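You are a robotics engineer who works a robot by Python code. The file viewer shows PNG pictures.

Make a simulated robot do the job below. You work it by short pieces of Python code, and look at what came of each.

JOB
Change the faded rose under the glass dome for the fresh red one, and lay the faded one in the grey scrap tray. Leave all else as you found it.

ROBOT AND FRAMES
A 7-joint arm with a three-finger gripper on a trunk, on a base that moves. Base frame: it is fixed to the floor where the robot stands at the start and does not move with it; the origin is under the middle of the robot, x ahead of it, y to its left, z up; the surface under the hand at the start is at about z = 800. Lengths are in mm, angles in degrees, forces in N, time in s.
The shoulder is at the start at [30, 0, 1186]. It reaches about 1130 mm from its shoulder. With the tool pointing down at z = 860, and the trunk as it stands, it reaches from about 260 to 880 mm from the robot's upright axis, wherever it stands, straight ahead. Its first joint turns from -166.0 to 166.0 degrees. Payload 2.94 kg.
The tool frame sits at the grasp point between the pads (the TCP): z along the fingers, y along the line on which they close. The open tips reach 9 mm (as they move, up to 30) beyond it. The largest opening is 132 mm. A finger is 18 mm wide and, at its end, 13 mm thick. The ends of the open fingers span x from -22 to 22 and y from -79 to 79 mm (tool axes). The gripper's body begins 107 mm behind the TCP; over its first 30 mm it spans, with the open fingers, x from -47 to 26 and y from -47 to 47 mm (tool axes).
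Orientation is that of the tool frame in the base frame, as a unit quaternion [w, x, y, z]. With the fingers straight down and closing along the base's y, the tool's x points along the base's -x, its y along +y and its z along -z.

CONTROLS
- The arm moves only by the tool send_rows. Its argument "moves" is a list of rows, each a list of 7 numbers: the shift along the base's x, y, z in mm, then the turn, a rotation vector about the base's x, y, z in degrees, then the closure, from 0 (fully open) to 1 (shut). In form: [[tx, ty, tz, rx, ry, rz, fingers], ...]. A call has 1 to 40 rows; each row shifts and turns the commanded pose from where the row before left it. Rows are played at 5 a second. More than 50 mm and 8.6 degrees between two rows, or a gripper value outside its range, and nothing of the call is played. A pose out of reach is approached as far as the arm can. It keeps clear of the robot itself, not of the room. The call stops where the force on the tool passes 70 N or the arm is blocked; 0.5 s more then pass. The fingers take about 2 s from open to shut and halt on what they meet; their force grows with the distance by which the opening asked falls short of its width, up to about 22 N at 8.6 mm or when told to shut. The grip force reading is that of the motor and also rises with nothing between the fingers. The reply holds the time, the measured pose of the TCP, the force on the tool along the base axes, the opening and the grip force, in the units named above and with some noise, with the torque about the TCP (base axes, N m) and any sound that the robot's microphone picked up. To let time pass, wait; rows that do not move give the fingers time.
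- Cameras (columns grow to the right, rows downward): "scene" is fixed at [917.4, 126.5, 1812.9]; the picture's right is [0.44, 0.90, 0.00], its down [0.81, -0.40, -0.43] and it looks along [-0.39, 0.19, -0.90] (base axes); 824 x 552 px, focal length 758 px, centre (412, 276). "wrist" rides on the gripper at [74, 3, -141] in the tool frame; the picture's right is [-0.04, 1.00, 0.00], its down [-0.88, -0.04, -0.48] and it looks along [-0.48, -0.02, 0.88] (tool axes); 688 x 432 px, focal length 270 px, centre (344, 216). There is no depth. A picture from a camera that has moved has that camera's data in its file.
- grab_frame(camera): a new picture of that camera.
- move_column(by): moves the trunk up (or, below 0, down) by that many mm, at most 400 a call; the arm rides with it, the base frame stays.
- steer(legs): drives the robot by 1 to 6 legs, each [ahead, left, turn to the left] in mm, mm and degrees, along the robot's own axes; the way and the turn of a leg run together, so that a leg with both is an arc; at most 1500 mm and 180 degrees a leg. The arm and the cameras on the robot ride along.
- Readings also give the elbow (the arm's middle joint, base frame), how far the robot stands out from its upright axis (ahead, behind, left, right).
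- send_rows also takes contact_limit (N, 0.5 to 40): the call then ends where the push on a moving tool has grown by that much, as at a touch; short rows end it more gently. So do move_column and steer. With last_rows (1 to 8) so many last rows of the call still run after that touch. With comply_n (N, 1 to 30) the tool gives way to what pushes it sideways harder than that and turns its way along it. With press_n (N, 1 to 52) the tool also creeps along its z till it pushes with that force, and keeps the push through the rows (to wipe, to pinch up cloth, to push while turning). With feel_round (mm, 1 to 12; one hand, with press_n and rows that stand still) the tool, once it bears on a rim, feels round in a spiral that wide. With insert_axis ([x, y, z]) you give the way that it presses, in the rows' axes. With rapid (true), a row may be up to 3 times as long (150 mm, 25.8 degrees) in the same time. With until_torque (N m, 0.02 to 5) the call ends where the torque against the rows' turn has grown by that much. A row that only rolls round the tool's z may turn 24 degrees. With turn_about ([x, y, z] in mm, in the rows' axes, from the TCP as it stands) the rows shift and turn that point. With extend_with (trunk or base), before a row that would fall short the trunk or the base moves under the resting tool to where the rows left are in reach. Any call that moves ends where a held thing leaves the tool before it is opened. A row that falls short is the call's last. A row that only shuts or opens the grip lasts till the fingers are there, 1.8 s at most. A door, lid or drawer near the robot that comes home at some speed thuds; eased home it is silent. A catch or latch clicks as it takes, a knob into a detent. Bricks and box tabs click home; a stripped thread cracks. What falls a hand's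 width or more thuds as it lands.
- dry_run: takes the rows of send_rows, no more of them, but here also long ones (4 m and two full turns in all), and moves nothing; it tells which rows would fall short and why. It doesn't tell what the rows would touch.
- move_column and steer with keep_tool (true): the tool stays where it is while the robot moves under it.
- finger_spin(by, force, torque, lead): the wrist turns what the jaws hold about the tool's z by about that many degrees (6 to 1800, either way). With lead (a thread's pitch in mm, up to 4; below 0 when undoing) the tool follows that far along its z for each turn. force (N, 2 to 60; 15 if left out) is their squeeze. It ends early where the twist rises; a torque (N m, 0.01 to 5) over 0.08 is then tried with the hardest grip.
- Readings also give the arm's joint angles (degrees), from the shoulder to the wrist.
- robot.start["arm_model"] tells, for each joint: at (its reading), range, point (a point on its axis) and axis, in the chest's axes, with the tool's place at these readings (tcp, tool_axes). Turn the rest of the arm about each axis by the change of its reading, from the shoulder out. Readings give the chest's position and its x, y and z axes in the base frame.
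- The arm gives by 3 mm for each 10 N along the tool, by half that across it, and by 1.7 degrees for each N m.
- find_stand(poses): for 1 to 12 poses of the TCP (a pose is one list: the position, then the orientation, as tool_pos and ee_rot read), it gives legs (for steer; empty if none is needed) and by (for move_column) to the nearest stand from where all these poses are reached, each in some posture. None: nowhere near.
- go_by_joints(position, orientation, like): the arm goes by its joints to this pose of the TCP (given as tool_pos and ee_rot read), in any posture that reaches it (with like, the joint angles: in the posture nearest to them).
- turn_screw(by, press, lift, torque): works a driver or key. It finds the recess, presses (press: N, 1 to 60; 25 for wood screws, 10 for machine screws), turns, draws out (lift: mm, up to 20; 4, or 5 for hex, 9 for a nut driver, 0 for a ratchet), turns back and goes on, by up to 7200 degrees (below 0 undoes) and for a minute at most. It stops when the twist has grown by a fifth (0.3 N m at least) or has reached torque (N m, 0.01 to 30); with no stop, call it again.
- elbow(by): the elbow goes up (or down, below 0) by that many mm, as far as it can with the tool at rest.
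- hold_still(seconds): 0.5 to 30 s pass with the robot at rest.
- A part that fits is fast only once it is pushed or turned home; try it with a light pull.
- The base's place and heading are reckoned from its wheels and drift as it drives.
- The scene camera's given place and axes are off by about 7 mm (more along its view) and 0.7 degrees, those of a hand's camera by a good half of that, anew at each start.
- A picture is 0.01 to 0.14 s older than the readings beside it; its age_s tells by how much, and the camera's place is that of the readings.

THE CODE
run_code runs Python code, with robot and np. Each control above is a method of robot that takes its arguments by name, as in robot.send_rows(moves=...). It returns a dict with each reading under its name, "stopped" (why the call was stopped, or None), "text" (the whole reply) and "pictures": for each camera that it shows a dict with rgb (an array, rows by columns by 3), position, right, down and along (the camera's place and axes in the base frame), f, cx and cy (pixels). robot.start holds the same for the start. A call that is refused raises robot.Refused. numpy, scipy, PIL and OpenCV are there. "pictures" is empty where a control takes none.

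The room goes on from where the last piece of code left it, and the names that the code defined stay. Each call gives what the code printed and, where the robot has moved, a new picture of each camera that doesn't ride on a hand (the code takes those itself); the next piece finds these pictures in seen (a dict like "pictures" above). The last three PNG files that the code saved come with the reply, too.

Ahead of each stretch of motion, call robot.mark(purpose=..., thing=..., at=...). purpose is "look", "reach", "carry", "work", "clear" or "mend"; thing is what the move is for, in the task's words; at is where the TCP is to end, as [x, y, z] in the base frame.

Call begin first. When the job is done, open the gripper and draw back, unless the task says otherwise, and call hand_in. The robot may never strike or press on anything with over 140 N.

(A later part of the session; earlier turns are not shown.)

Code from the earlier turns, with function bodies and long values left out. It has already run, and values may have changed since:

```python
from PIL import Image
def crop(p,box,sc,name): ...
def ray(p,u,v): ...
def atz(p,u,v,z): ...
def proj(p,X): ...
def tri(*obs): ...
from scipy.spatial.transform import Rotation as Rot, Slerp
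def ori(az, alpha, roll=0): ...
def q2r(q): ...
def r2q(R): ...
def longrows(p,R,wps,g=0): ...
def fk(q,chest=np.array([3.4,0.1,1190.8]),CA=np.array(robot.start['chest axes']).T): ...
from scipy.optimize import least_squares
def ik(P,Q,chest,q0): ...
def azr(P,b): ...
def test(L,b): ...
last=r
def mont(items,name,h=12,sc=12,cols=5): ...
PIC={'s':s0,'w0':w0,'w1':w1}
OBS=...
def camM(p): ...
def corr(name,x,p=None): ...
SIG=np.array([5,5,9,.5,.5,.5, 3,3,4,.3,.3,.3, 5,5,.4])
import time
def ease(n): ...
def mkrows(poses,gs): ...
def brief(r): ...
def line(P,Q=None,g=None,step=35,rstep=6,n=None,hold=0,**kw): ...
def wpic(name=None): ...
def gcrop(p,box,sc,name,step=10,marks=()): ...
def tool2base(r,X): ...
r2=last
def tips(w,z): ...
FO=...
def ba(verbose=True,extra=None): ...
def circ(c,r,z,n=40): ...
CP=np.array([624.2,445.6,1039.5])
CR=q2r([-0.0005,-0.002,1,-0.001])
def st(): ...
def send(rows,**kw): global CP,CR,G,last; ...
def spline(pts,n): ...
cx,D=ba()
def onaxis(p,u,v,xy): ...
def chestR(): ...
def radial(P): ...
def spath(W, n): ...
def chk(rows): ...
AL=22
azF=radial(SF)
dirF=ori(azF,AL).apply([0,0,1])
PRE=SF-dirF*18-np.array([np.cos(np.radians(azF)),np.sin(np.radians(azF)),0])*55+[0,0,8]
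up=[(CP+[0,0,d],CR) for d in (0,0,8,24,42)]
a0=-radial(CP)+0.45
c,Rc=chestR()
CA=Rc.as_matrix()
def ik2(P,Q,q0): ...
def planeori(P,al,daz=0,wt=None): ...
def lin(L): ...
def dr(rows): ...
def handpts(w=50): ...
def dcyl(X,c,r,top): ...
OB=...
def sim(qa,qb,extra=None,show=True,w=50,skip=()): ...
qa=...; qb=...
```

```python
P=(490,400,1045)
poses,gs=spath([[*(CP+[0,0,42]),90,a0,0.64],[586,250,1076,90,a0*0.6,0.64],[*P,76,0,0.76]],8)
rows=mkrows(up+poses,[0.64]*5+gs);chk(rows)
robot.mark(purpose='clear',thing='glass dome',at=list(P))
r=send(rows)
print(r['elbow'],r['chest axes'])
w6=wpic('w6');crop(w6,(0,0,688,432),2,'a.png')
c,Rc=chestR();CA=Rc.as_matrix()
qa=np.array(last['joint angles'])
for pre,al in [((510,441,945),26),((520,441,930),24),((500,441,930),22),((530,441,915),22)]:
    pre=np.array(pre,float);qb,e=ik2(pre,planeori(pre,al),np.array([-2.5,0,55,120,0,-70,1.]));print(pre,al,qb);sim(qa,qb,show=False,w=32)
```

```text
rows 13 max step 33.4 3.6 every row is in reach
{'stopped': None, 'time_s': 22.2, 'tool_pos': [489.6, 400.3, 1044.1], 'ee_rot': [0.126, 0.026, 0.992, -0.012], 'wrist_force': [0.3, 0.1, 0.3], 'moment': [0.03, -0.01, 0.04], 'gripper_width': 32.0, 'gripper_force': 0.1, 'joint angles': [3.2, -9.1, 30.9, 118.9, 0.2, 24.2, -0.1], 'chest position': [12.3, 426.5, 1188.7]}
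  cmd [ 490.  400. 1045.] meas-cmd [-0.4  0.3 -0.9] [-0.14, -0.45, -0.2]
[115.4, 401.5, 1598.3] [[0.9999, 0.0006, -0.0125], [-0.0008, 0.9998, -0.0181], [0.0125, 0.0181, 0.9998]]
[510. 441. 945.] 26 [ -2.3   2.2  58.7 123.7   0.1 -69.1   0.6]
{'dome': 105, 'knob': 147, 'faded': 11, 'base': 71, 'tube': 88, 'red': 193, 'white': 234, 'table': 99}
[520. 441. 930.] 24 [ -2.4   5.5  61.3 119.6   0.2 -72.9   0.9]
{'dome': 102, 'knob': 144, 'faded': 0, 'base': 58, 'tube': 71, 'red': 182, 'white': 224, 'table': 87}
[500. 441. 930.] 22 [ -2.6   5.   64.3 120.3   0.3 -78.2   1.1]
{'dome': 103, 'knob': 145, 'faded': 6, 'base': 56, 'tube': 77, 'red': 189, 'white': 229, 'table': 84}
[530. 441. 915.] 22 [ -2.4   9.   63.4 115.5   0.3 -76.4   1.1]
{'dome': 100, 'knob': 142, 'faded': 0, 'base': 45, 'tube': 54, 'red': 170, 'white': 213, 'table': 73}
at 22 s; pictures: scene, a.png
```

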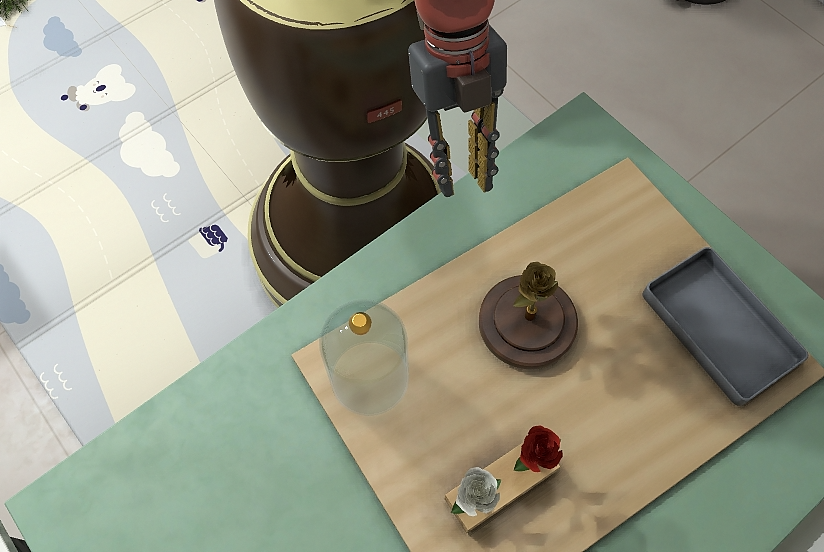

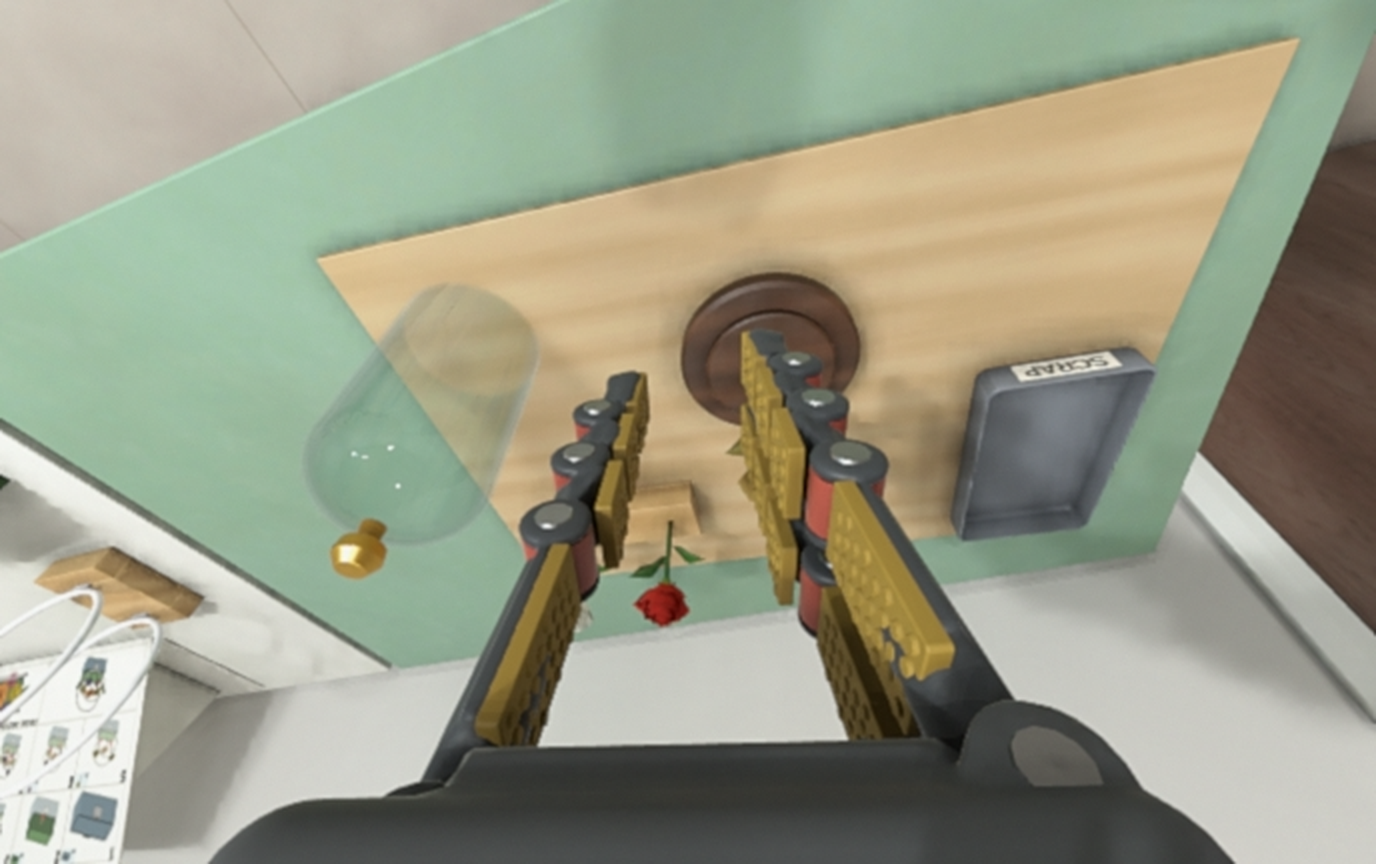

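```python
def joints(P,Q,like):
    global last,CP,CR
    r=robot.go_by_joints(position=[float(v) for v in P],orientation=r2q(Q),like=[float(v) for v in like]);last=r
    CP=np.array(P,float);CR=Q;brief(r);print('  meas-cmd',np.array(r['tool_pos'])-CP,np.round(np.degrees((q2r(r['ee_rot'])*CR.inv()).as_rotvec()),2).tolist());return r
pre=np.array([492,439,960.]);Q=planeori(pre,33)
qb,e=ik2(pre,Q,np.array([-2.5,-4,52,128,0,-55,1.]));print(qb);sim(qa,qb,w=32)
robot.mark(purpose='reach',thing='faded rose',at=PRE.tolist())
r=joints(pre,Q,qb)
w7=wpic('w7');Image.fromarray(w7['rgb']).rotate(180).resize((1376,864),Image.LANCZOS).save('a.png')
```

```text
[ -2.2  -4.   53.5 129.5   0.1 -56.5  -0.1]
    0.0 [ 485.8  398.8 1041.1]
    0.2 [ 503.5  405.6 1005.4]
    0.4 [513.  413.5 979.3]
    0.6 [514.2 422.  963. ]
    0.8 [507.1 430.7 956.6]
    1.0 [492. 439. 960.]
{'dome': 110, 'knob': 152, 'faded': 34, 'base': 93, 'tube': 116, 'red': 216, 'white': 254, 'table': 115}
{'stopped': None, 'time_s': 24.6, 'tool_pos': [490.7, 442.3, 960.5], 'ee_rot': [0.476, -0.02, 0.879, 0.0], 'wrist_force': [-0.1, -0.8, 0.2], 'moment': [-0.01, 0.0, 0.01], 'gripper_width': 32.0, 'gripper_force': 0.0, 'joint angles': [-2.3, -11.1, 61.6, 125.5, 0.4, -53.6, -0.1], 'chest position': [11.9, 426.6, 1188.7]}
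  meas-cmd [-1.3  3.3  0.5] [-0.06, 0.1, -0.17]
at 25 s; pictures: scene, a.png
```

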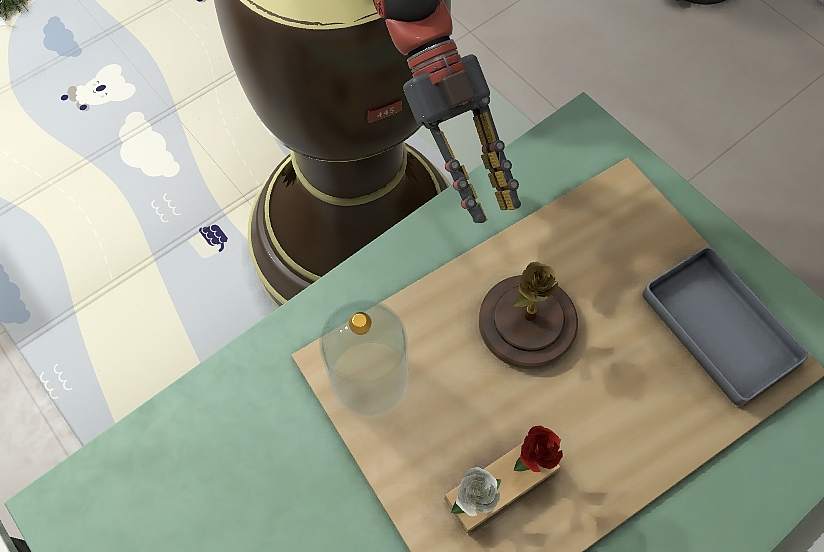

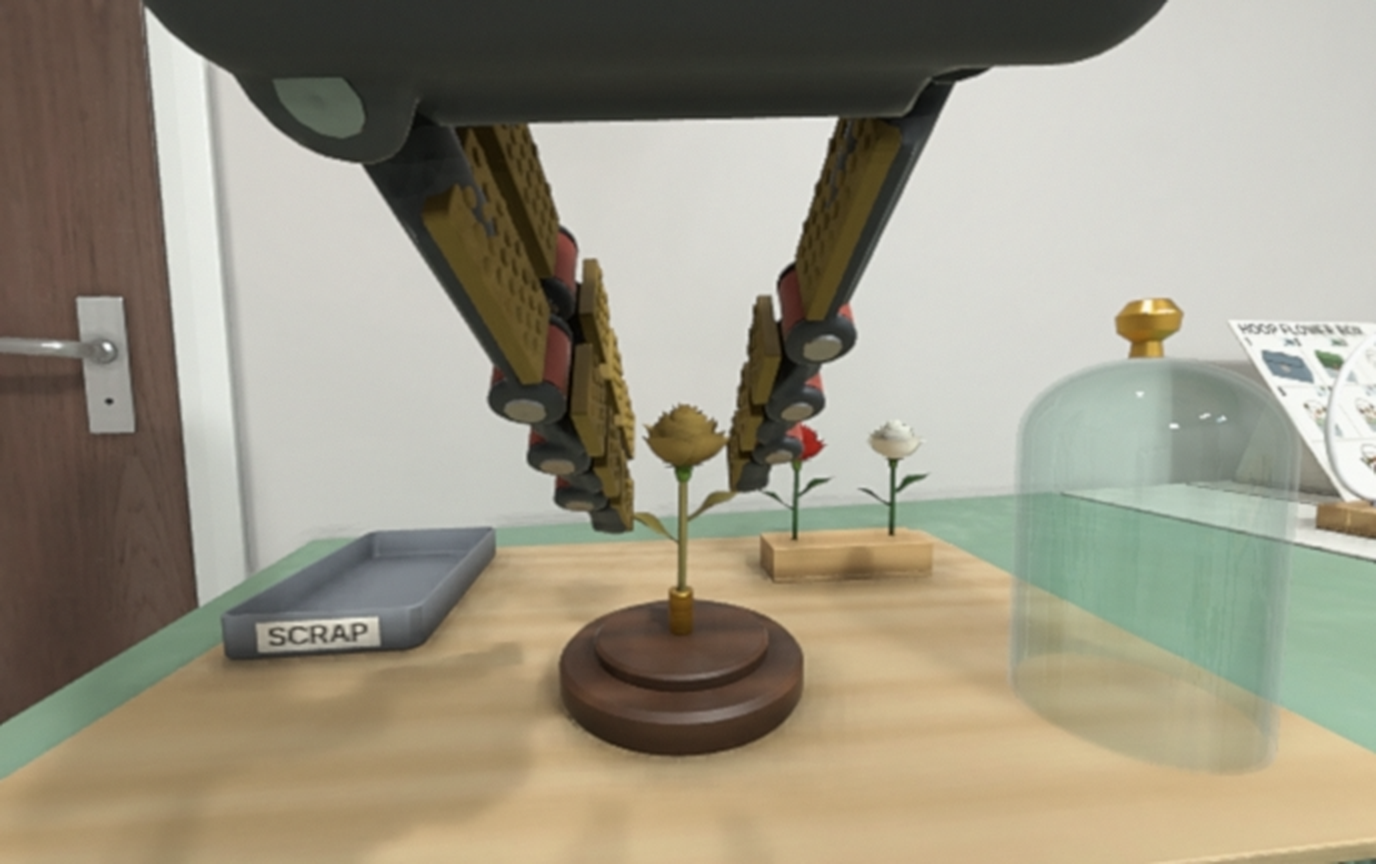

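```python
def flip(p):
    p=dict(p);p['rgb']=np.ascontiguousarray(p['rgb'][::-1,::-1]);p['right']=-np.array(p['right']);p['down']=-np.array(p['down']);return p
def F(u,v): return (688-u,432-v)
f7=flip(corr('w7',cx))
gcrop(f7,(305,190,385,330),8,'a.png',marks=proj(f7,[[624,445.4,z] for z in(836,857.6,880,900,920,940,960)]))
gcrop(f7,(370,200,480,300),10,'b.png',marks=proj(f7,[[799,349.5,z] for z in(835,860,880,900,920,940)]))
```

```text
at 25 s; pictures: a.png, b.png
```

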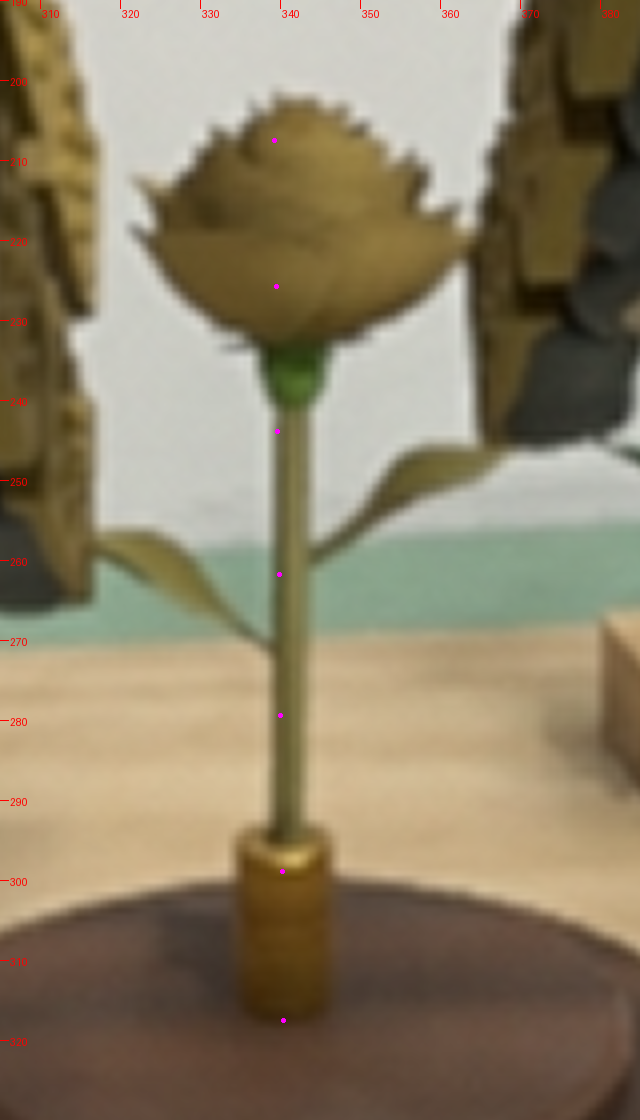

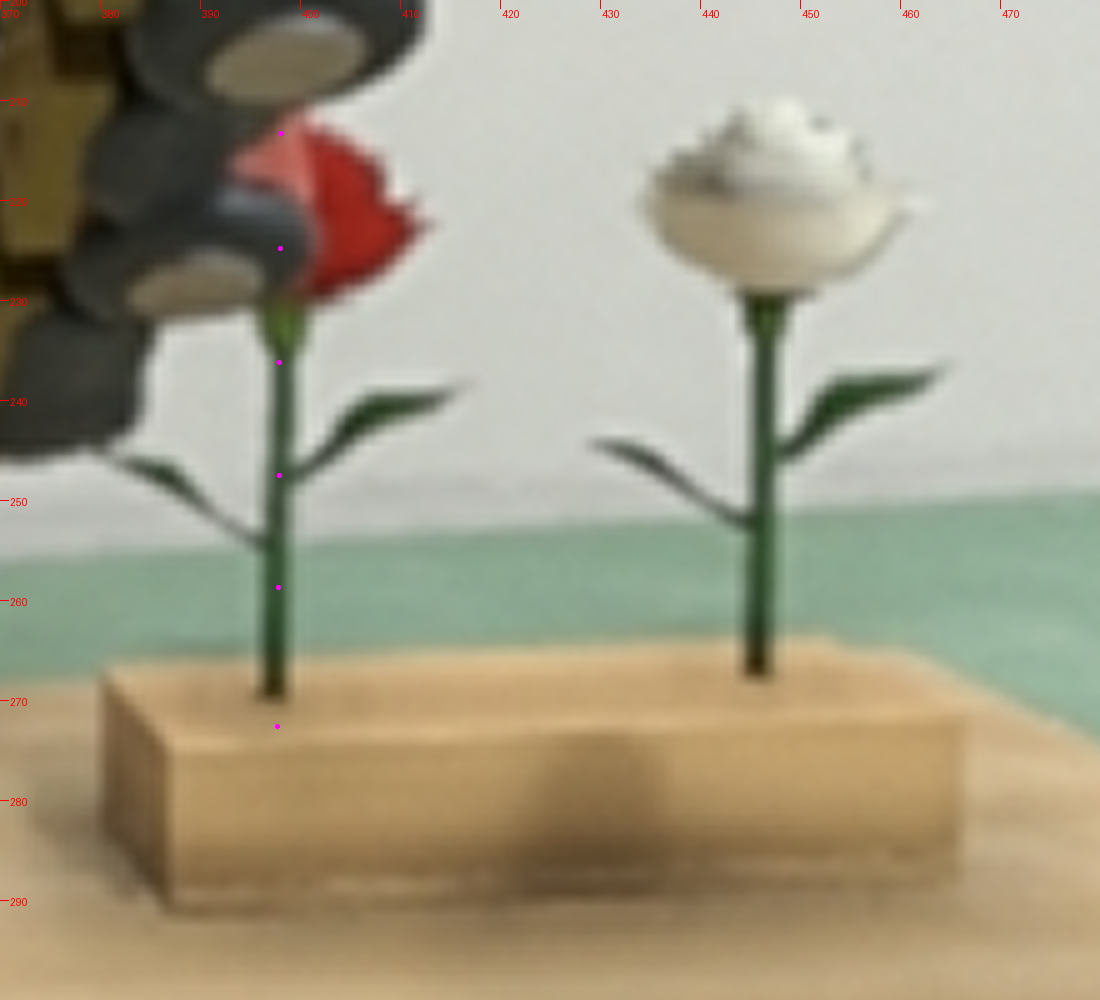

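```python
def wpic(name=None,n=8):
    ps=[robot.grab_frame(camera='wrist')['pictures']['wrist'] for _ in range(n)]
    p=dict(ps[-1]);p['rgb']=np.mean([x['rgb'] for x in ps],0).round().astype(np.uint8)
    pos=np.array([x['position'] for x in ps]);Rm=Rot.from_matrix([camM(x) for x in ps]);M=Rm.mean()
    p.update(position=pos.mean(0),right=M.as_matrix()[:,0],down=M.as_matrix()[:,1],along=M.as_matrix()[:,2])
    p['sd']=(pos.std(0).round(2).tolist(),np.degrees((Rm*M.inv()).as_rotvec()).std(0).round(2).tolist())
    if name: PIC[name]=p
    return p
w7b=wpic('w7');print(w7b['sd'],w7b['position']-w7['position'],np.degrees(Rot.from_matrix(camM(w7b)@camM(w7).T).as_rotvec()).round(2).tolist());w7=w7b
SF=np.array([624,445,887.]);QF=ori(azF,AL);hF=np.array([np.cos(np.radians(azF)),np.sin(np.radians(azF)),0])
PRE=SF-dirF*18-hF*50+[0,0,3]
CP=np.array([491.3,441,960.3])
poses=[];p,R=st();rv=(QF*R.inv()).as_rotvec()
P=spline([p,[515,442,915],PRE],6)
rows=mkrows([(x,Rot.from_rotvec(rv*t)*R) for x,t in zip(P,ease(6))],[0.78]*6);chk(rows)
robot.mark(purpose='reach',thing='faded rose',at=(SF-dirF*18).tolist())
r=send(rows)
w8=wpic('w8');print(w8['sd']);f8=flip(corr('w8',cx))
gcrop(f8,(240,100,450,360),4.5,'a.png',step=20,marks=proj(f8,[[624,445.4,z] for z in(836,857.6,880,900,920,940,960)]))
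```

```text
([0.0, 0.0, 0.0], [0.0, 0.0, 0.0]) [0. 0. 0.] [0.0, 0.0, -0.0]
rows 6 max step 18.4 2.3 every row is in reach
{'stopped': None, 'time_s': 26.9, 'tool_pos': [556.6, 442.0, 897.1], 'ee_rot': [0.557, -0.012, 0.83, 0.01], 'wrist_force': [0.7, 0.9, 0.5], 'moment': [0.01, 0.03, -0.01], 'gripper_width': 28.8, 'gripper_force': 0.0, 'joint angles': [-1.9, 4.7, 73.7, 104.0, -0.2, -70.9, 1.2], 'chest position': [12.3, 427.3, 1188.8]}
  cmd [557.4 442.7 896.7] meas-cmd [-0.8 -0.7  0.4] [0.18, 0.27, -0.18]
([0.0, 0.0, 0.0], [0.0, 0.0, 0.0])
at 27 s; pictures: scene, a.png
```

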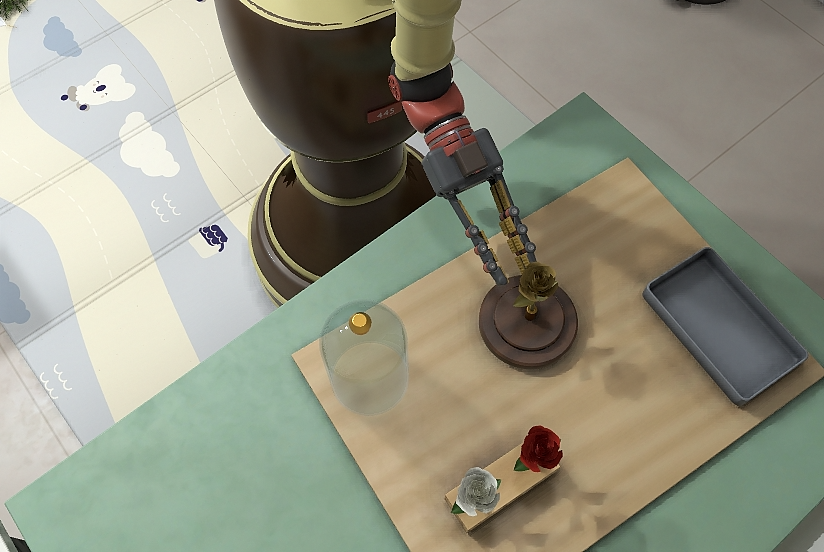

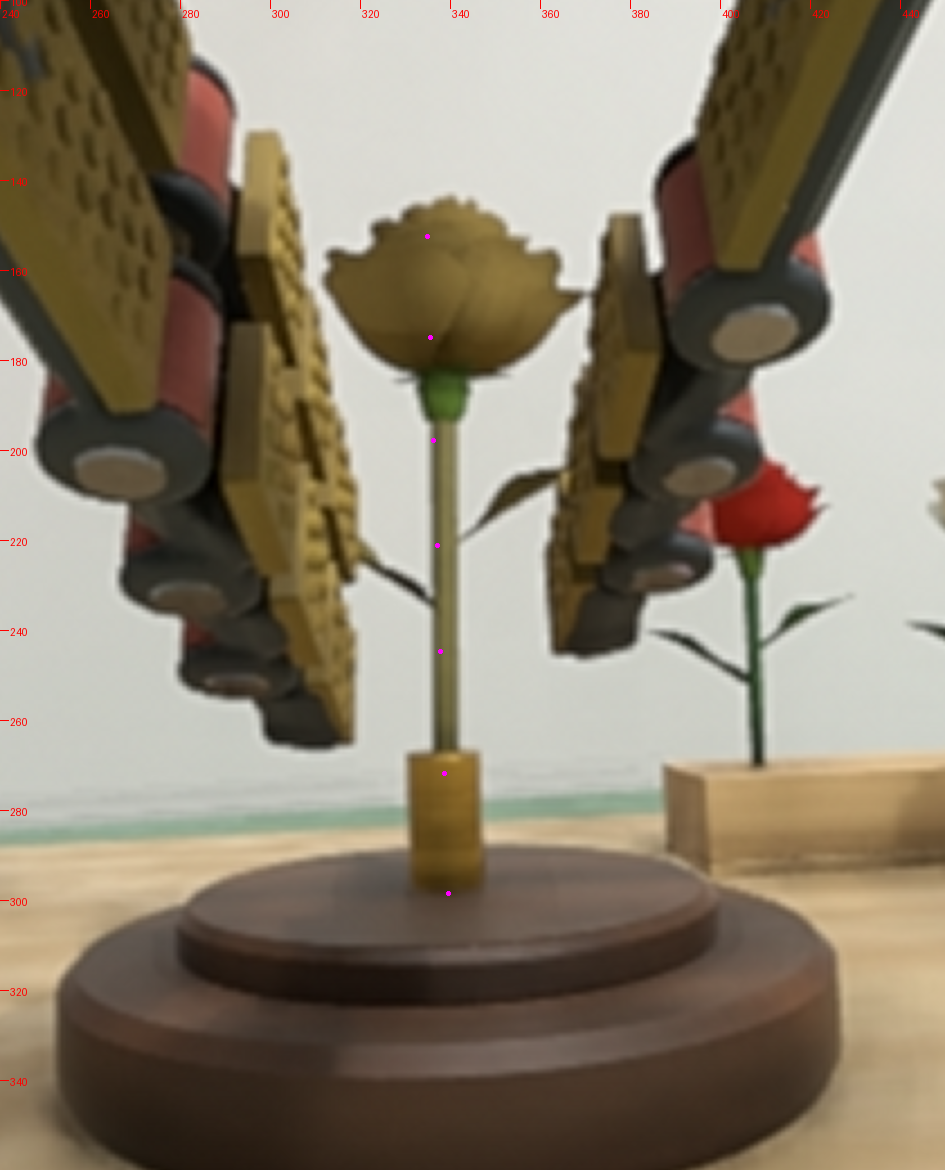

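```python
r8=last;s8=robot.grab_frame(camera='scene')['pictures']['scene']
OBS['tube']['w7']=F(340.4,295.2);OBS['tube']['w8']=F(338.8,266.9)
OBS['rl']['w7']=F(417,238.3);OBS['rl']['w8']=F(430,232)
OBS['rr']['w8']=F(384,240.2);OBS['rr']['w7']=F(379.5,244.8)
OBS['wr']['w7']=F(428.5,244);OBS['wr']['w8']=F(441,238.3)
OBS['wl']['w7']=F(465,236.5)
OBS['b1']['w7']=F(466.5,271.3)
OBS['b3']['w7']=F(380.2,267);OBS['b3']['w8']=F(387.7,270)
OBS['hole']={'w1':(341,290.3),'w7':F(397.2,269.6),'w8':F(408.5,270.2),'w6':(335.5,261)}
OBS['rl']['w6']=(314.2,288);OBS['rr']['w6']=(351,280);OBS['bc1']['w6']=(158.5,129.5);OBS['bc2']['w6']=(649.8,19.5)
OBS['hip']={'w7':F(341.7,240.5),'w8':F(338.7,193.5)}
OBS['rhip']={'w7':F(398.2,235.3),'w8':F(407,228)}
mont([(k+' '+c_,PIC[c_],*o[c_]) for k,o in OBS.items() for c_ in o if c_ in('w6','w7','w8')],'a.png',h=8,sc=13,cols=6)
gcrop(s8,(470,200,580,330),9,'b.png',marks=proj(corr('s',cx),tool2base(r8,tips(28.8,29))))
```

```text
at 27 s; pictures: a.png, b.png
```

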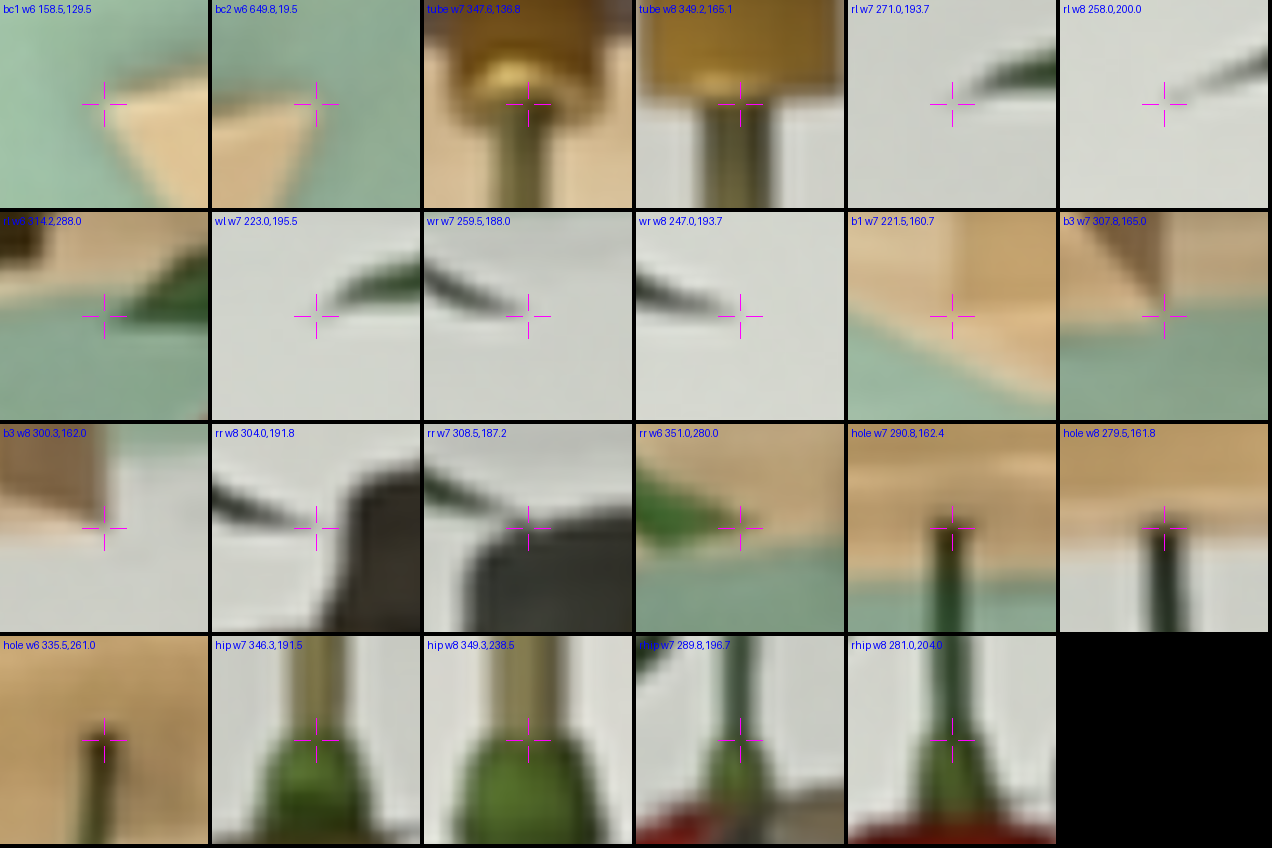

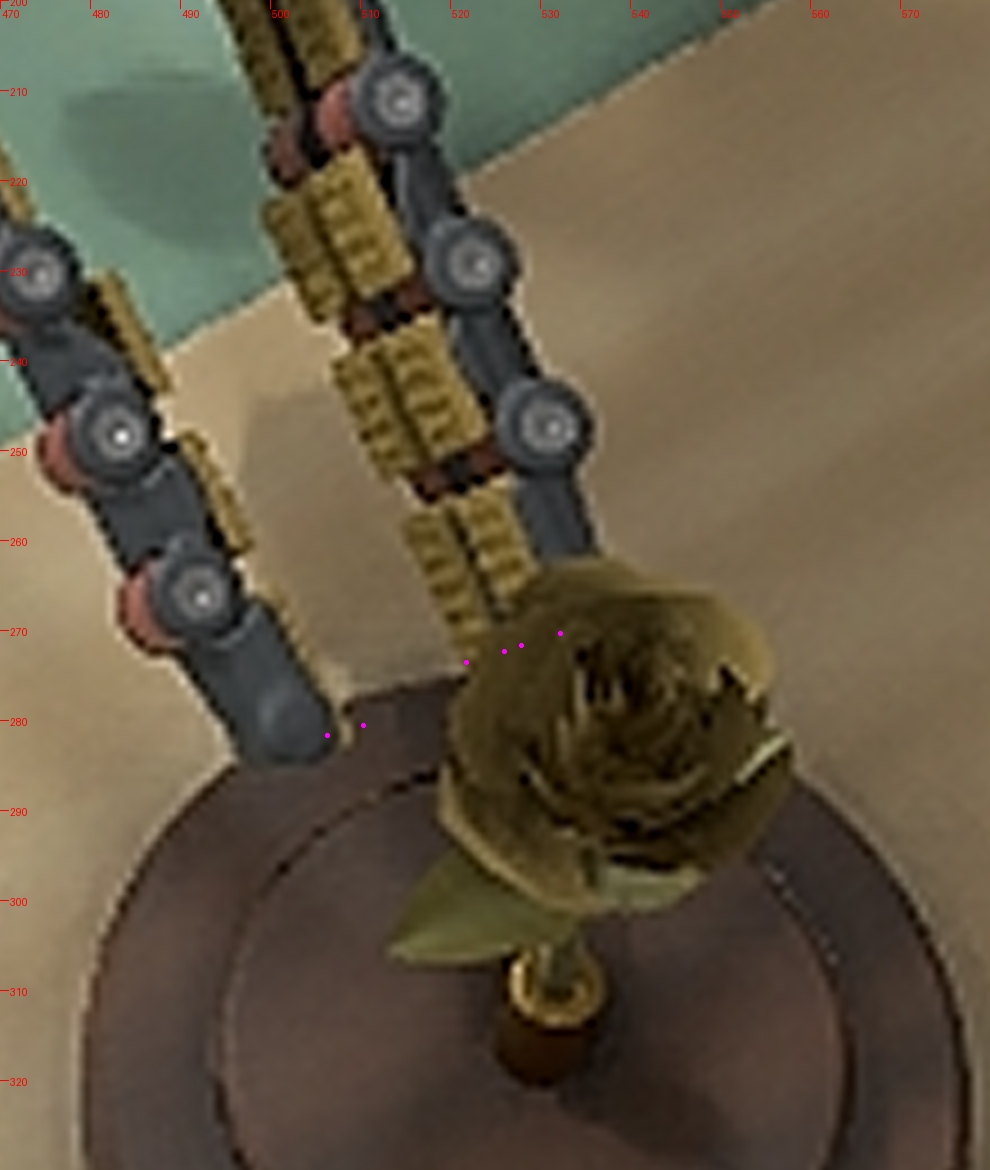

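```python
OBS['tube']['w7']=F(340.6,295.3);OBS['tube']['w8']=F(338.7,267.0)
RD={'w2':r2,'w8':r8}
CAM_T=None
def tool_of(p):
    # tool pose belonging to a wrist picture
    M=camM(p)@MT.T;return np.array(p['position'])-M@OT,M
Rr=q2r(r8['ee_rot']).as_matrix();MT=Rr.T@camM(w8);OT=Rr.T@(w8['position']-np.array(r8['tool_pos']));print(OT,MT.round(3).tolist())
FS=[('w2',52.7,[(0,(569,213.3)),(1,(577.4,226)),(2,(581,231.5)),(3,(589.3,244.2))]),('w8',28.8,[(5,(508.8,282.7))])]
FW=[(52.7,0,FO[0][5]),(132,1,FO[2][5]),(28.8,2,[F(318.5,265),F(319,240),F(319.2,228.5),F(319.3,207),F(362.5,244.5),F(361.3,221)])]
def ba2(verbose=True):
    keys=list(OBS);names=[n for n in PIC if n!='s'];X0=np.array([tri(*[(PIC[c_],*uv) for c_,uv in OBS[k].items()])[0] for k in keys])
    N=18;NN=N+6*len(names);TL={n:tool_of(PIC[n]) for n in names}
    def cams(z):
        x=np.r_[z[:12],0,0,0];C={'s':corr('s',x)};T={}
        ot=OT+MT@x[6:9];mt=MT@Rot.from_rotvec(np.radians(x[9:12])).as_matrix()
        for i,n in enumerate(names):
            d=z[N+6*i:N+6*i+6];p=TL[n][0]+d[:3];M=Rot.from_rotvec(np.radians(d[3:])).as_matrix()@TL[n][1];T[n]=(p,M)
            Mc=M@mt;C[n]=dict(PIC[n],position=p+M@ot,right=Mc[:,0],down=Mc[:,1],along=Mc[:,2])
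        CT=dict(PIC['w2'],position=ot,right=mt[:,0],down=mt[:,1],along=mt[:,2])
        return C,T,CT
    def f(z):
        e=z[12:N];X=z[NN:].reshape(-1,3);C,T,CT=cams(z);res=[z[:12]/SIG[:12],e/[3,1,1.5,1,2,1]]
        for i,n in enumerate(names): res.append(z[N+6*i:N+6*i+6]/([5,5,1.5,.25,.25,.5] if n=='w0' else [1.5,1.5,1.5,.25,.25,.25]))
        for k,P in zip(keys,X):
            for c_,uv in OBS[k].items(): res.append((proj(C[c_],P)-uv)/0.6)
        for w_,i,uv in FW: res.append(((proj(CT,tips(w_+e[3+i],(29,9,29.5)[i]+e[i]))-uv)/0.8).ravel())
        for n,w_,L in FS:
            i=0 if w_>40 else 2;tp=np.array(tips(w_+e[3+i],(29,9,29.5)[i]+e[i]))
            for j,uv in L: res.append((proj(C['s'],T[n][0]+T[n][1]@tp[j])-uv)/0.7)
        D=dict(zip(keys,X))
        res.append([(D['bc1'][2]-D['bc2'][2])/0.5,(D['bc1'][2]-D['bc4'][2])/0.5,(D['b1'][2]-D['b3'][2])/0.5,(D['b1'][2]-D['hole'][2])/0.5])
        res.append((D['tube'][:2]-D['knob'][:2])/1.5);res.append((D['tube'][:2]-D['hip'][:2])/2);res.append((D['hole'][:2]-D['rhip'][:2])/2)
        return np.concatenate(res)
    r=least_squares(f,np.r_[np.zeros(NN),X0.ravel()],loss='soft_l1',max_nfev=40)
    z=r.x;D=dict(zip(keys,z[NN:].reshape(-1,3)));C,T,CT=cams(z)
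    if verbose:
        print('cost',r.cost,np.round(z[:N],2).tolist())
        for i,n in enumerate(names): print(n,np.round(z[N+6*i:N+6*i+6],2).tolist())
        for k in keys: print(k,D[k],'maxres',max(np.abs(proj(C[c_],D[k])-uv).max() for c_,uv in OBS[k].items()).round(1))
    return np.r_[z[:12],0,0,0],D,C,T,CT
t0=time.time();cx,D,C,T,CT=ba2();print(time.time()-t0)
for k in('tube','hip'): print(k,'in hand',T['w8'][1].T@(D[k]-T['w8'][0]),'as commanded',CP+CR.apply(T['w8'][1].T@(D[k]-T['w8'][0])),'rel',D[k]-T['w8'][0]+CP)
```

```text
[  72.7    2.5 -140.6] [[-0.043, -0.88, -0.473], [0.999, -0.038, -0.02], [-0.001, -0.474, 0.881]]
cost 27.14426738261025 [3.52, 2.85, 16.92, -0.09, -0.37, -0.05, -1.91, -3.66, -4.14, 0.04, 0.05, -0.31, 0.11, -0.01, -1.08, 0.87, 1.98, 0.99]
w0 [-1.14, 3.58, 0.23, 0.27, 0.09, 0.11]
w1 [-0.1, 0.05, 0.38, 0.06, 0.07, 0.12]
w2 [0.57, -0.21, 0.35, -0.05, -0.12, -0.1]
w3 [0.37, -0.67, 0.02, -0.04, -0.02, -0.0]
w4 [0.1, 0.13, 0.01, 0.02, -0.02, 0.03]
w5 [-0.36, 0.78, 0.09, 0.04, -0.01, 0.09]
w6 [-0.67, 0.16, 0.12, -0.15, 0.0, -0.12]
w7 [-0.24, -0.13, -0.51, 0.04, 0.17, -0.0]
w8 [0.2, -0.56, -0.41, -0.04, -0.2, -0.05]
bc1 [519.7 131.5 806.5] maxres 0.7
bc2 [447.9 727.9 806.5] maxres 0.2
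bc4 [937.9 180.5 806.6] maxres 0.3
tube [622.6 445.9 860. ] maxres 0.4
knob [ 622.7  446.  1033.4] maxres 0.3
rl [802.7 314.1 892.6] maxres 0.7
wl [813.6 226.1 893.4] maxres 0.5
wr [804.4 296.5 882.8] maxres 1.2
b1 [786.  234.3 837.9] maxres 0.6
b3 [817.1 378.6 837.9] maxres 1.0
tc [ 541.1 -273.9  796. ] maxres 0.0
rr [793.7 383.6 883.4] maxres 0.9
fl [626.2 408.7 915.5] maxres 1.5
fr [618.2 480.1 905.5] maxres 0.1
hole [795.7 351.1 838. ] maxres 0.5
hip [622.5 443.8 921.9] maxres 0.2
rhip [795.4 349.7 899.7] maxres 0.2
7.062562942504883
tube in hand [ 9.3  2.4 74.8] as commanded [623.1 447.4 860.1] rel [623.1 447.2 860. ]
hip in hand [-48.    0.5  51.4] as commanded [623.  445.4 922. ] rel [623.  445.1 921.9]
at 27 s; pictures: none, as the robot has not moved
```

```python
SF=np.array([623,446.2,892.5]);GF=SF-dirF*18
r=line(GF,QF,g=0.8,n=7,contact_limit=2.5)
r9=last;w9=wpic('w9',1);f9=flip(corr('w9',cx))
gcrop(f9,(240,100,450,360),4.5,'a.png',step=20)
s9=robot.grab_frame(camera='scene')['pictures']['scene'];gcrop(s9,(470,220,590,350),8,'b.png')
```

```text
{'stopped': "stopped in row 6: the force on the tool changed by as much as was asked; the commanded pose now lies on the row's line, as far along as the tool got", 'time_s': 29.3, 'tool_pos': [592.6, 443.6, 898.5], 'ee_rot': [0.558, -0.013, 0.829, 0.009], 'wrist_force': [0.1, -0.3, 0.2], 'moment': [0.0, 0.02, -0.01], 'gripper_width': 25.7, 'gripper_force': 0.0, 'joint angles': [-2.1, 6.8, 71.6, 100.3, -0.1, -67.3, 1.0], 'chest position': [12.4, 427.2, 1188.8]}
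  cmd [592.6 443.6 898.5] meas-cmd [0. 0. 0.] [0.0, 0.0, 0.0]
at 29 s; pictures: scene, a.png, b.png
```

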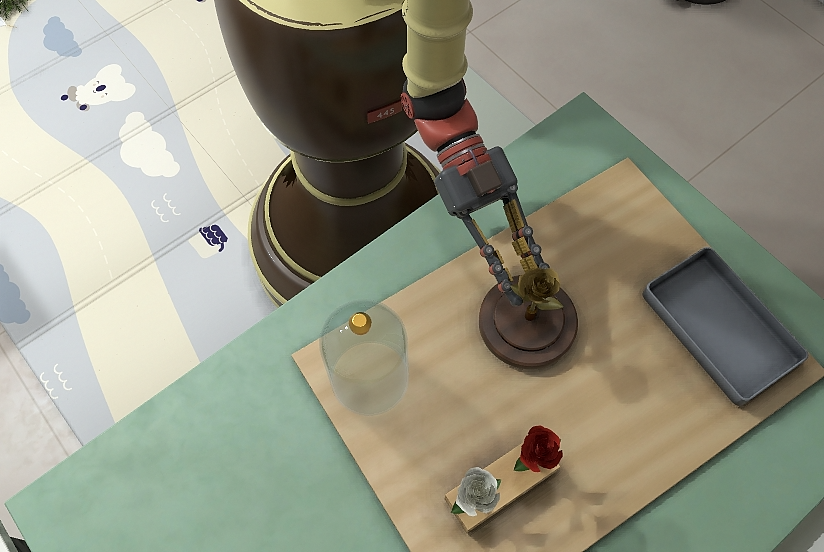

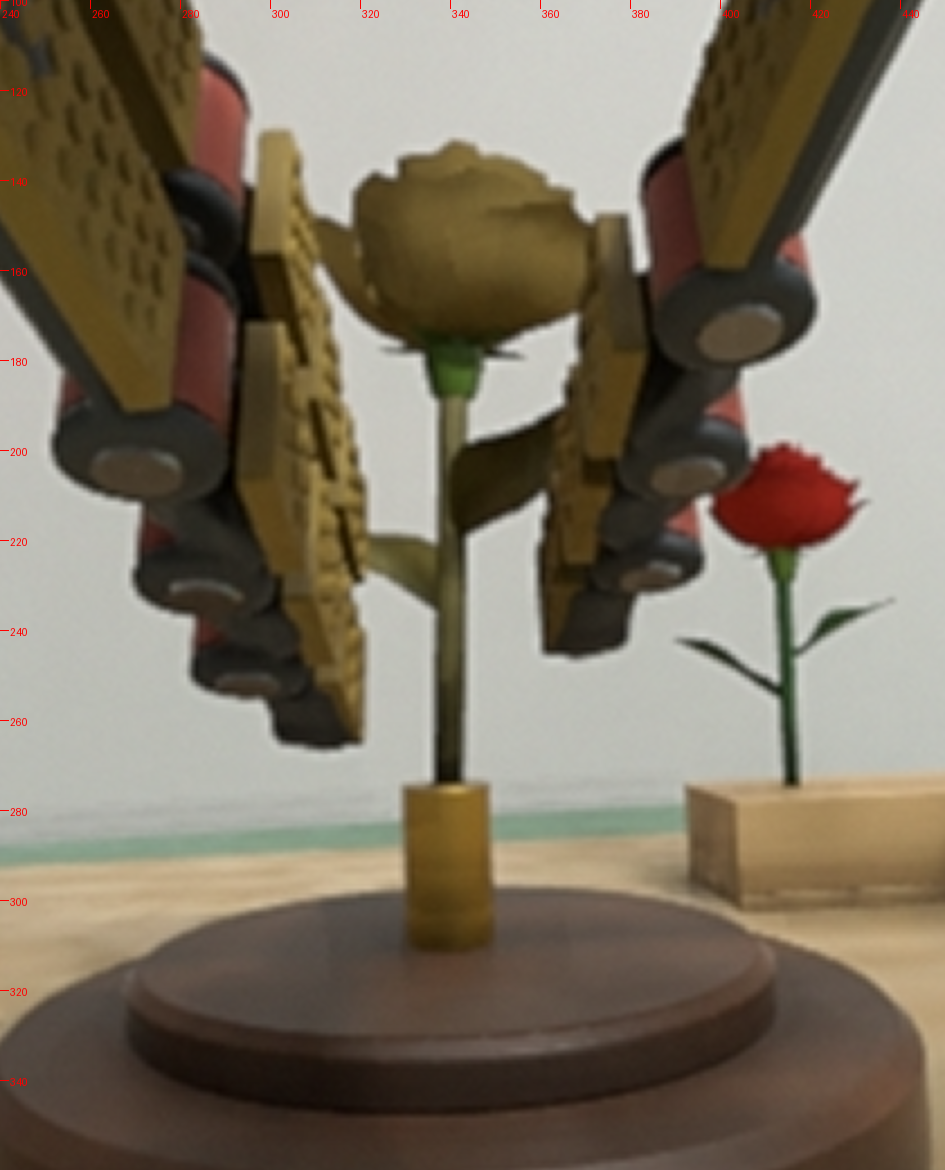

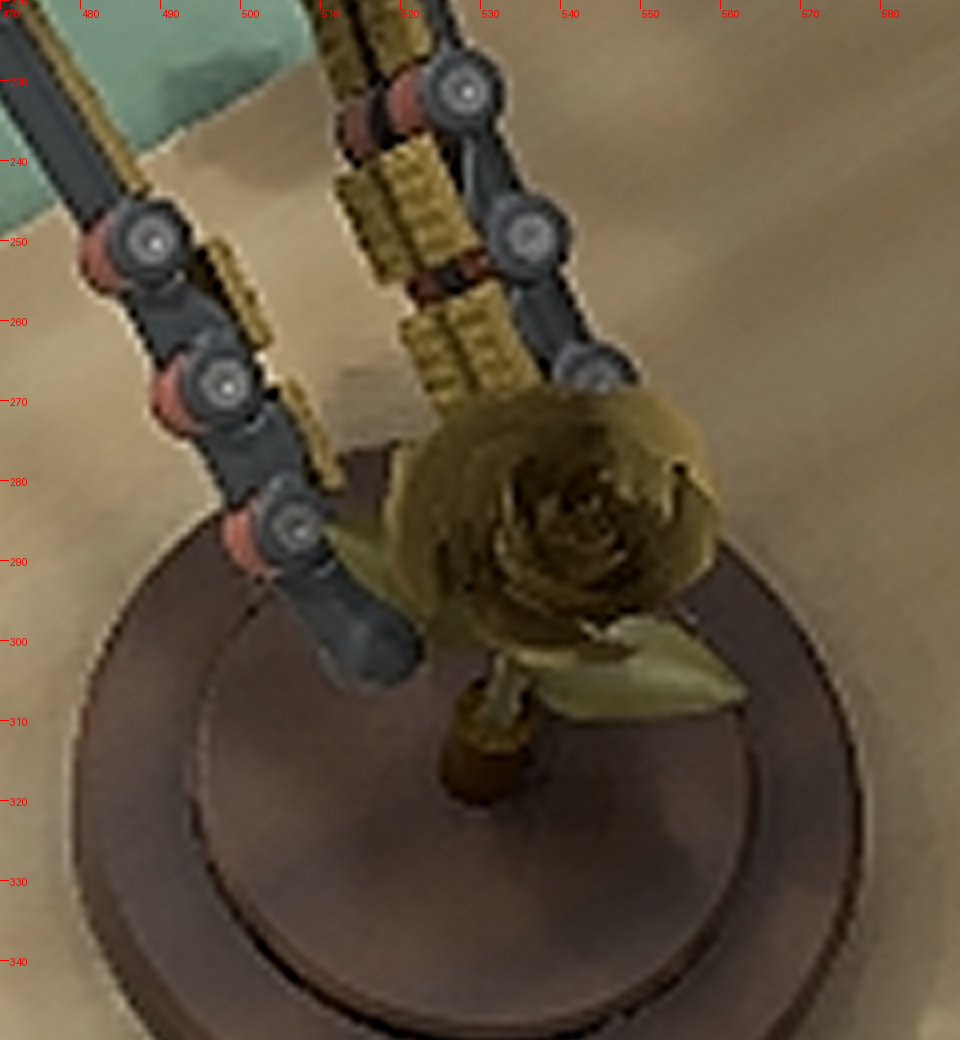

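```python
robot.mark(purpose='mend',thing='faded rose',at=[572,443,954])
W=np.array([[*CP,0.8],[572,443,897.5,0.8],[556,442.5,903,0.76],[552,442.5,928,0.58],[560,442.5,950,0.44],[572,443,954,0.40]])
S=spline(W,10);p,R=st();rv=(QF*R.inv()).as_rotvec()
rows=mkrows([(x[:3],Rot.from_rotvec(rv*t)*R) for x,t in zip(S,ease(10))],S[:,3]);chk(rows)
r=send(rows)
r10=last;w10=wpic('w10',1);f10=flip(corr('w10',cx))
gcrop(f10,(240,140,450,400),4.5,'a.png',step=20,marks=proj(f10,[[623,446,z] for z in(860,922,940,950,960)]))
s10=robot.grab_frame(camera='scene')['pictures']['scene'];gcrop(s10,(470,220,590,350),8,'b.png',marks=proj(C['s'],[[623,446,z] for z in(860,922,940,950,960)]))
```

```text
rows 10 max step 13.8 0.0 every row is in reach
{'stopped': None, 'time_s': 31.8, 'tool_pos': [572.8, 441.0, 955.4], 'ee_rot': [0.558, -0.016, 0.83, 0.008], 'wrist_force': [0.6, -0.1, 0.1], 'moment': [0.0, 0.01, 0.0], 'gripper_width': 79.1, 'gripper_force': 0.0, 'joint angles': [-1.7, -2.7, 68.1, 110.1, -0.7, -64.2, 0.9], 'chest position': [12.1, 427.3, 1188.8]}
  cmd [572. 443. 954.] meas-cmd [ 0.8 -2.   1.4] [-0.27, 0.17, 0.07]
at 32 s; pictures: scene, a.png, b.png
```

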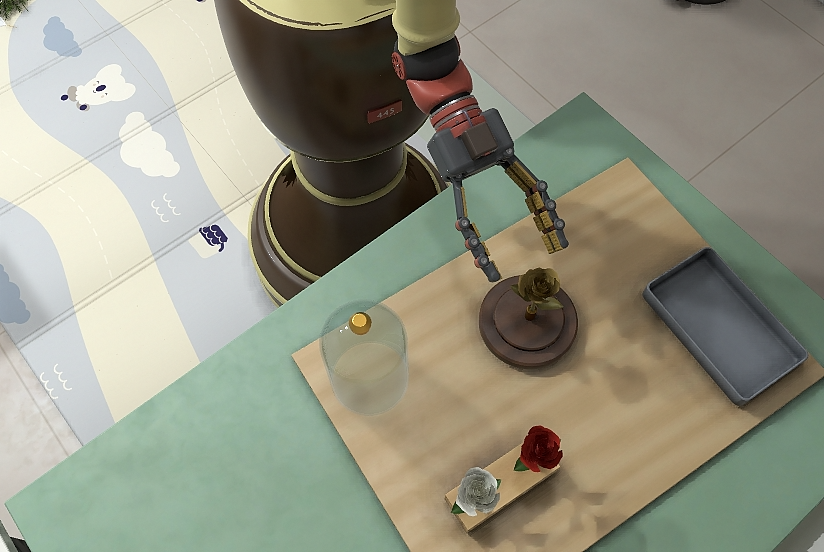

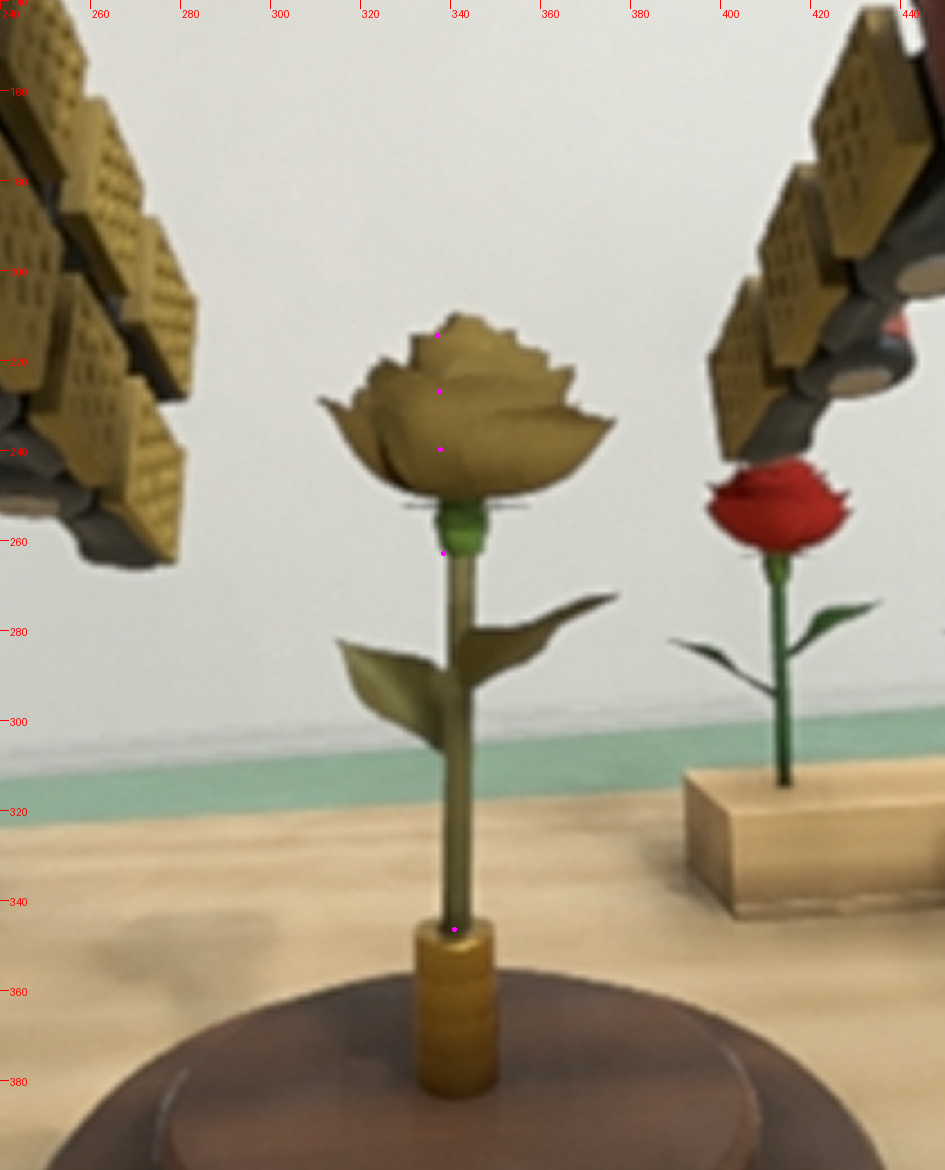

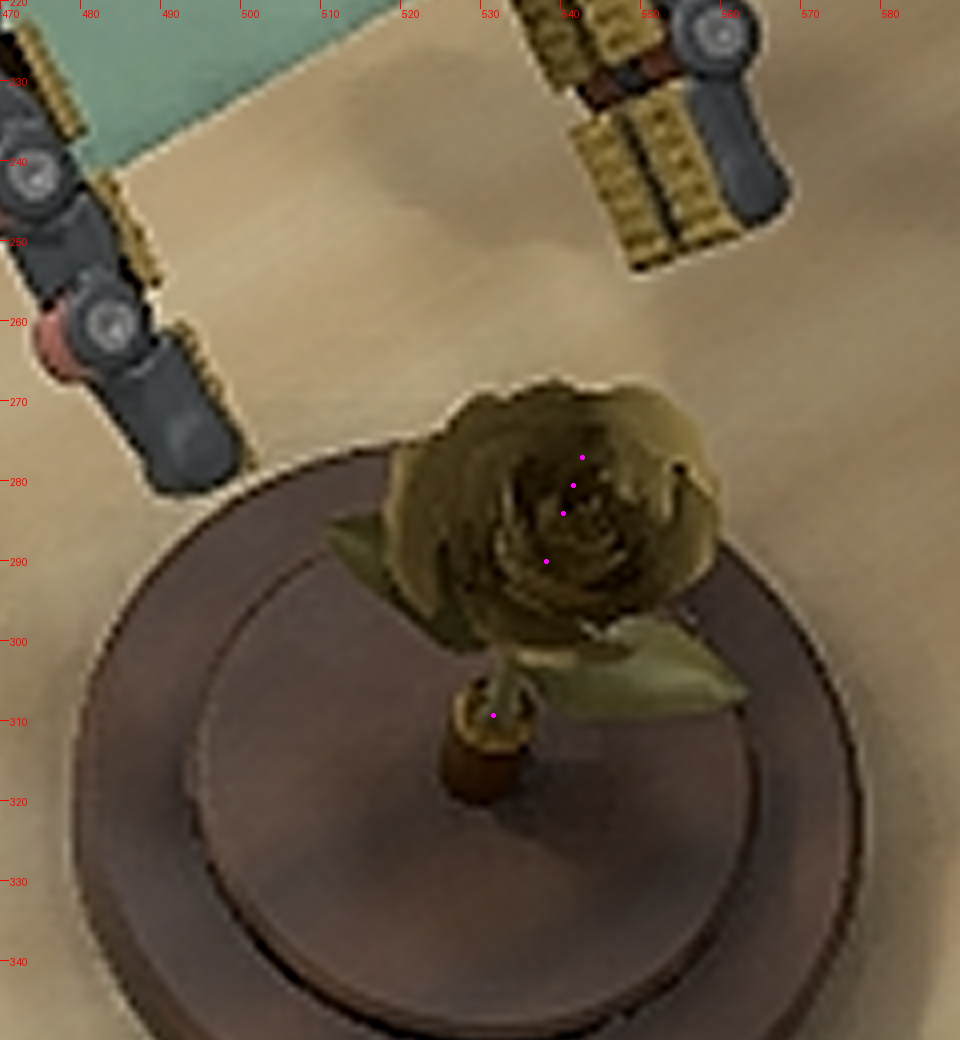

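```python
B=np.array([627,443.3,947.]);GF=B-17*dirF
robot.mark(purpose='reach',thing='faded rose',at=GF.tolist())
r=line(GF,QF,g=0.5,n=5)
g=1-41/132
r=send([[0,0,0,0,0,0,x] for x in (0.56,0.6,0.64,0.67,g,g,g)])
r11=last;w11=wpic('w11',1);f11=flip(corr('w11',cx))
gcrop(f11,(240,140,450,420),4,'a.png',step=20)
s11=robot.grab_frame(camera='scene')['pictures']['scene'];gcrop(s11,(470,220,590,350),8,'b.png')
```

```text
{'stopped': None, 'time_s': 33.1, 'tool_pos': [613.0, 442.4, 951.7], 'ee_rot': [0.558, -0.013, 0.83, 0.011], 'wrist_force': [0.0, -0.2, -0.1], 'moment': [0.0, 0.0, -0.04], 'gripper_width': 66.1, 'gripper_force': 0.0, 'joint angles': [-1.4, 0.7, 66.4, 104.9, -1.2, -60.7, 1.5], 'chest position': [12.6, 427.3, 1188.8]}
  cmd [611.2 442.8 953.4] meas-cmd [ 1.8 -0.4 -1.7] [0.21, 0.18, -0.03]
{'stopped': None, 'time_s': 36.9, 'tool_pos': [611.3, 440.6, 953.1], 'ee_rot': [0.558, -0.014, 0.829, 0.009], 'wrist_force': [0.5, -1.0, -0.7], 'moment': [-0.17, 0.0, -0.05], 'gripper_width': 50.9, 'gripper_force': 21.1, 'joint angles': [-1.5, 0.7, 66.4, 105.0, -0.8, -60.8, 1.1], 'chest position': [12.6, 427.1, 1188.8]}
  > mean force: [0.09, -0.46, 0.1]
  cmd [611.2 442.8 953.4] meas-cmd [ 0.1 -2.2 -0.3] [-0.05, 0.11, -0.06]
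at 37 s; pictures: scene, a.png, b.png
```

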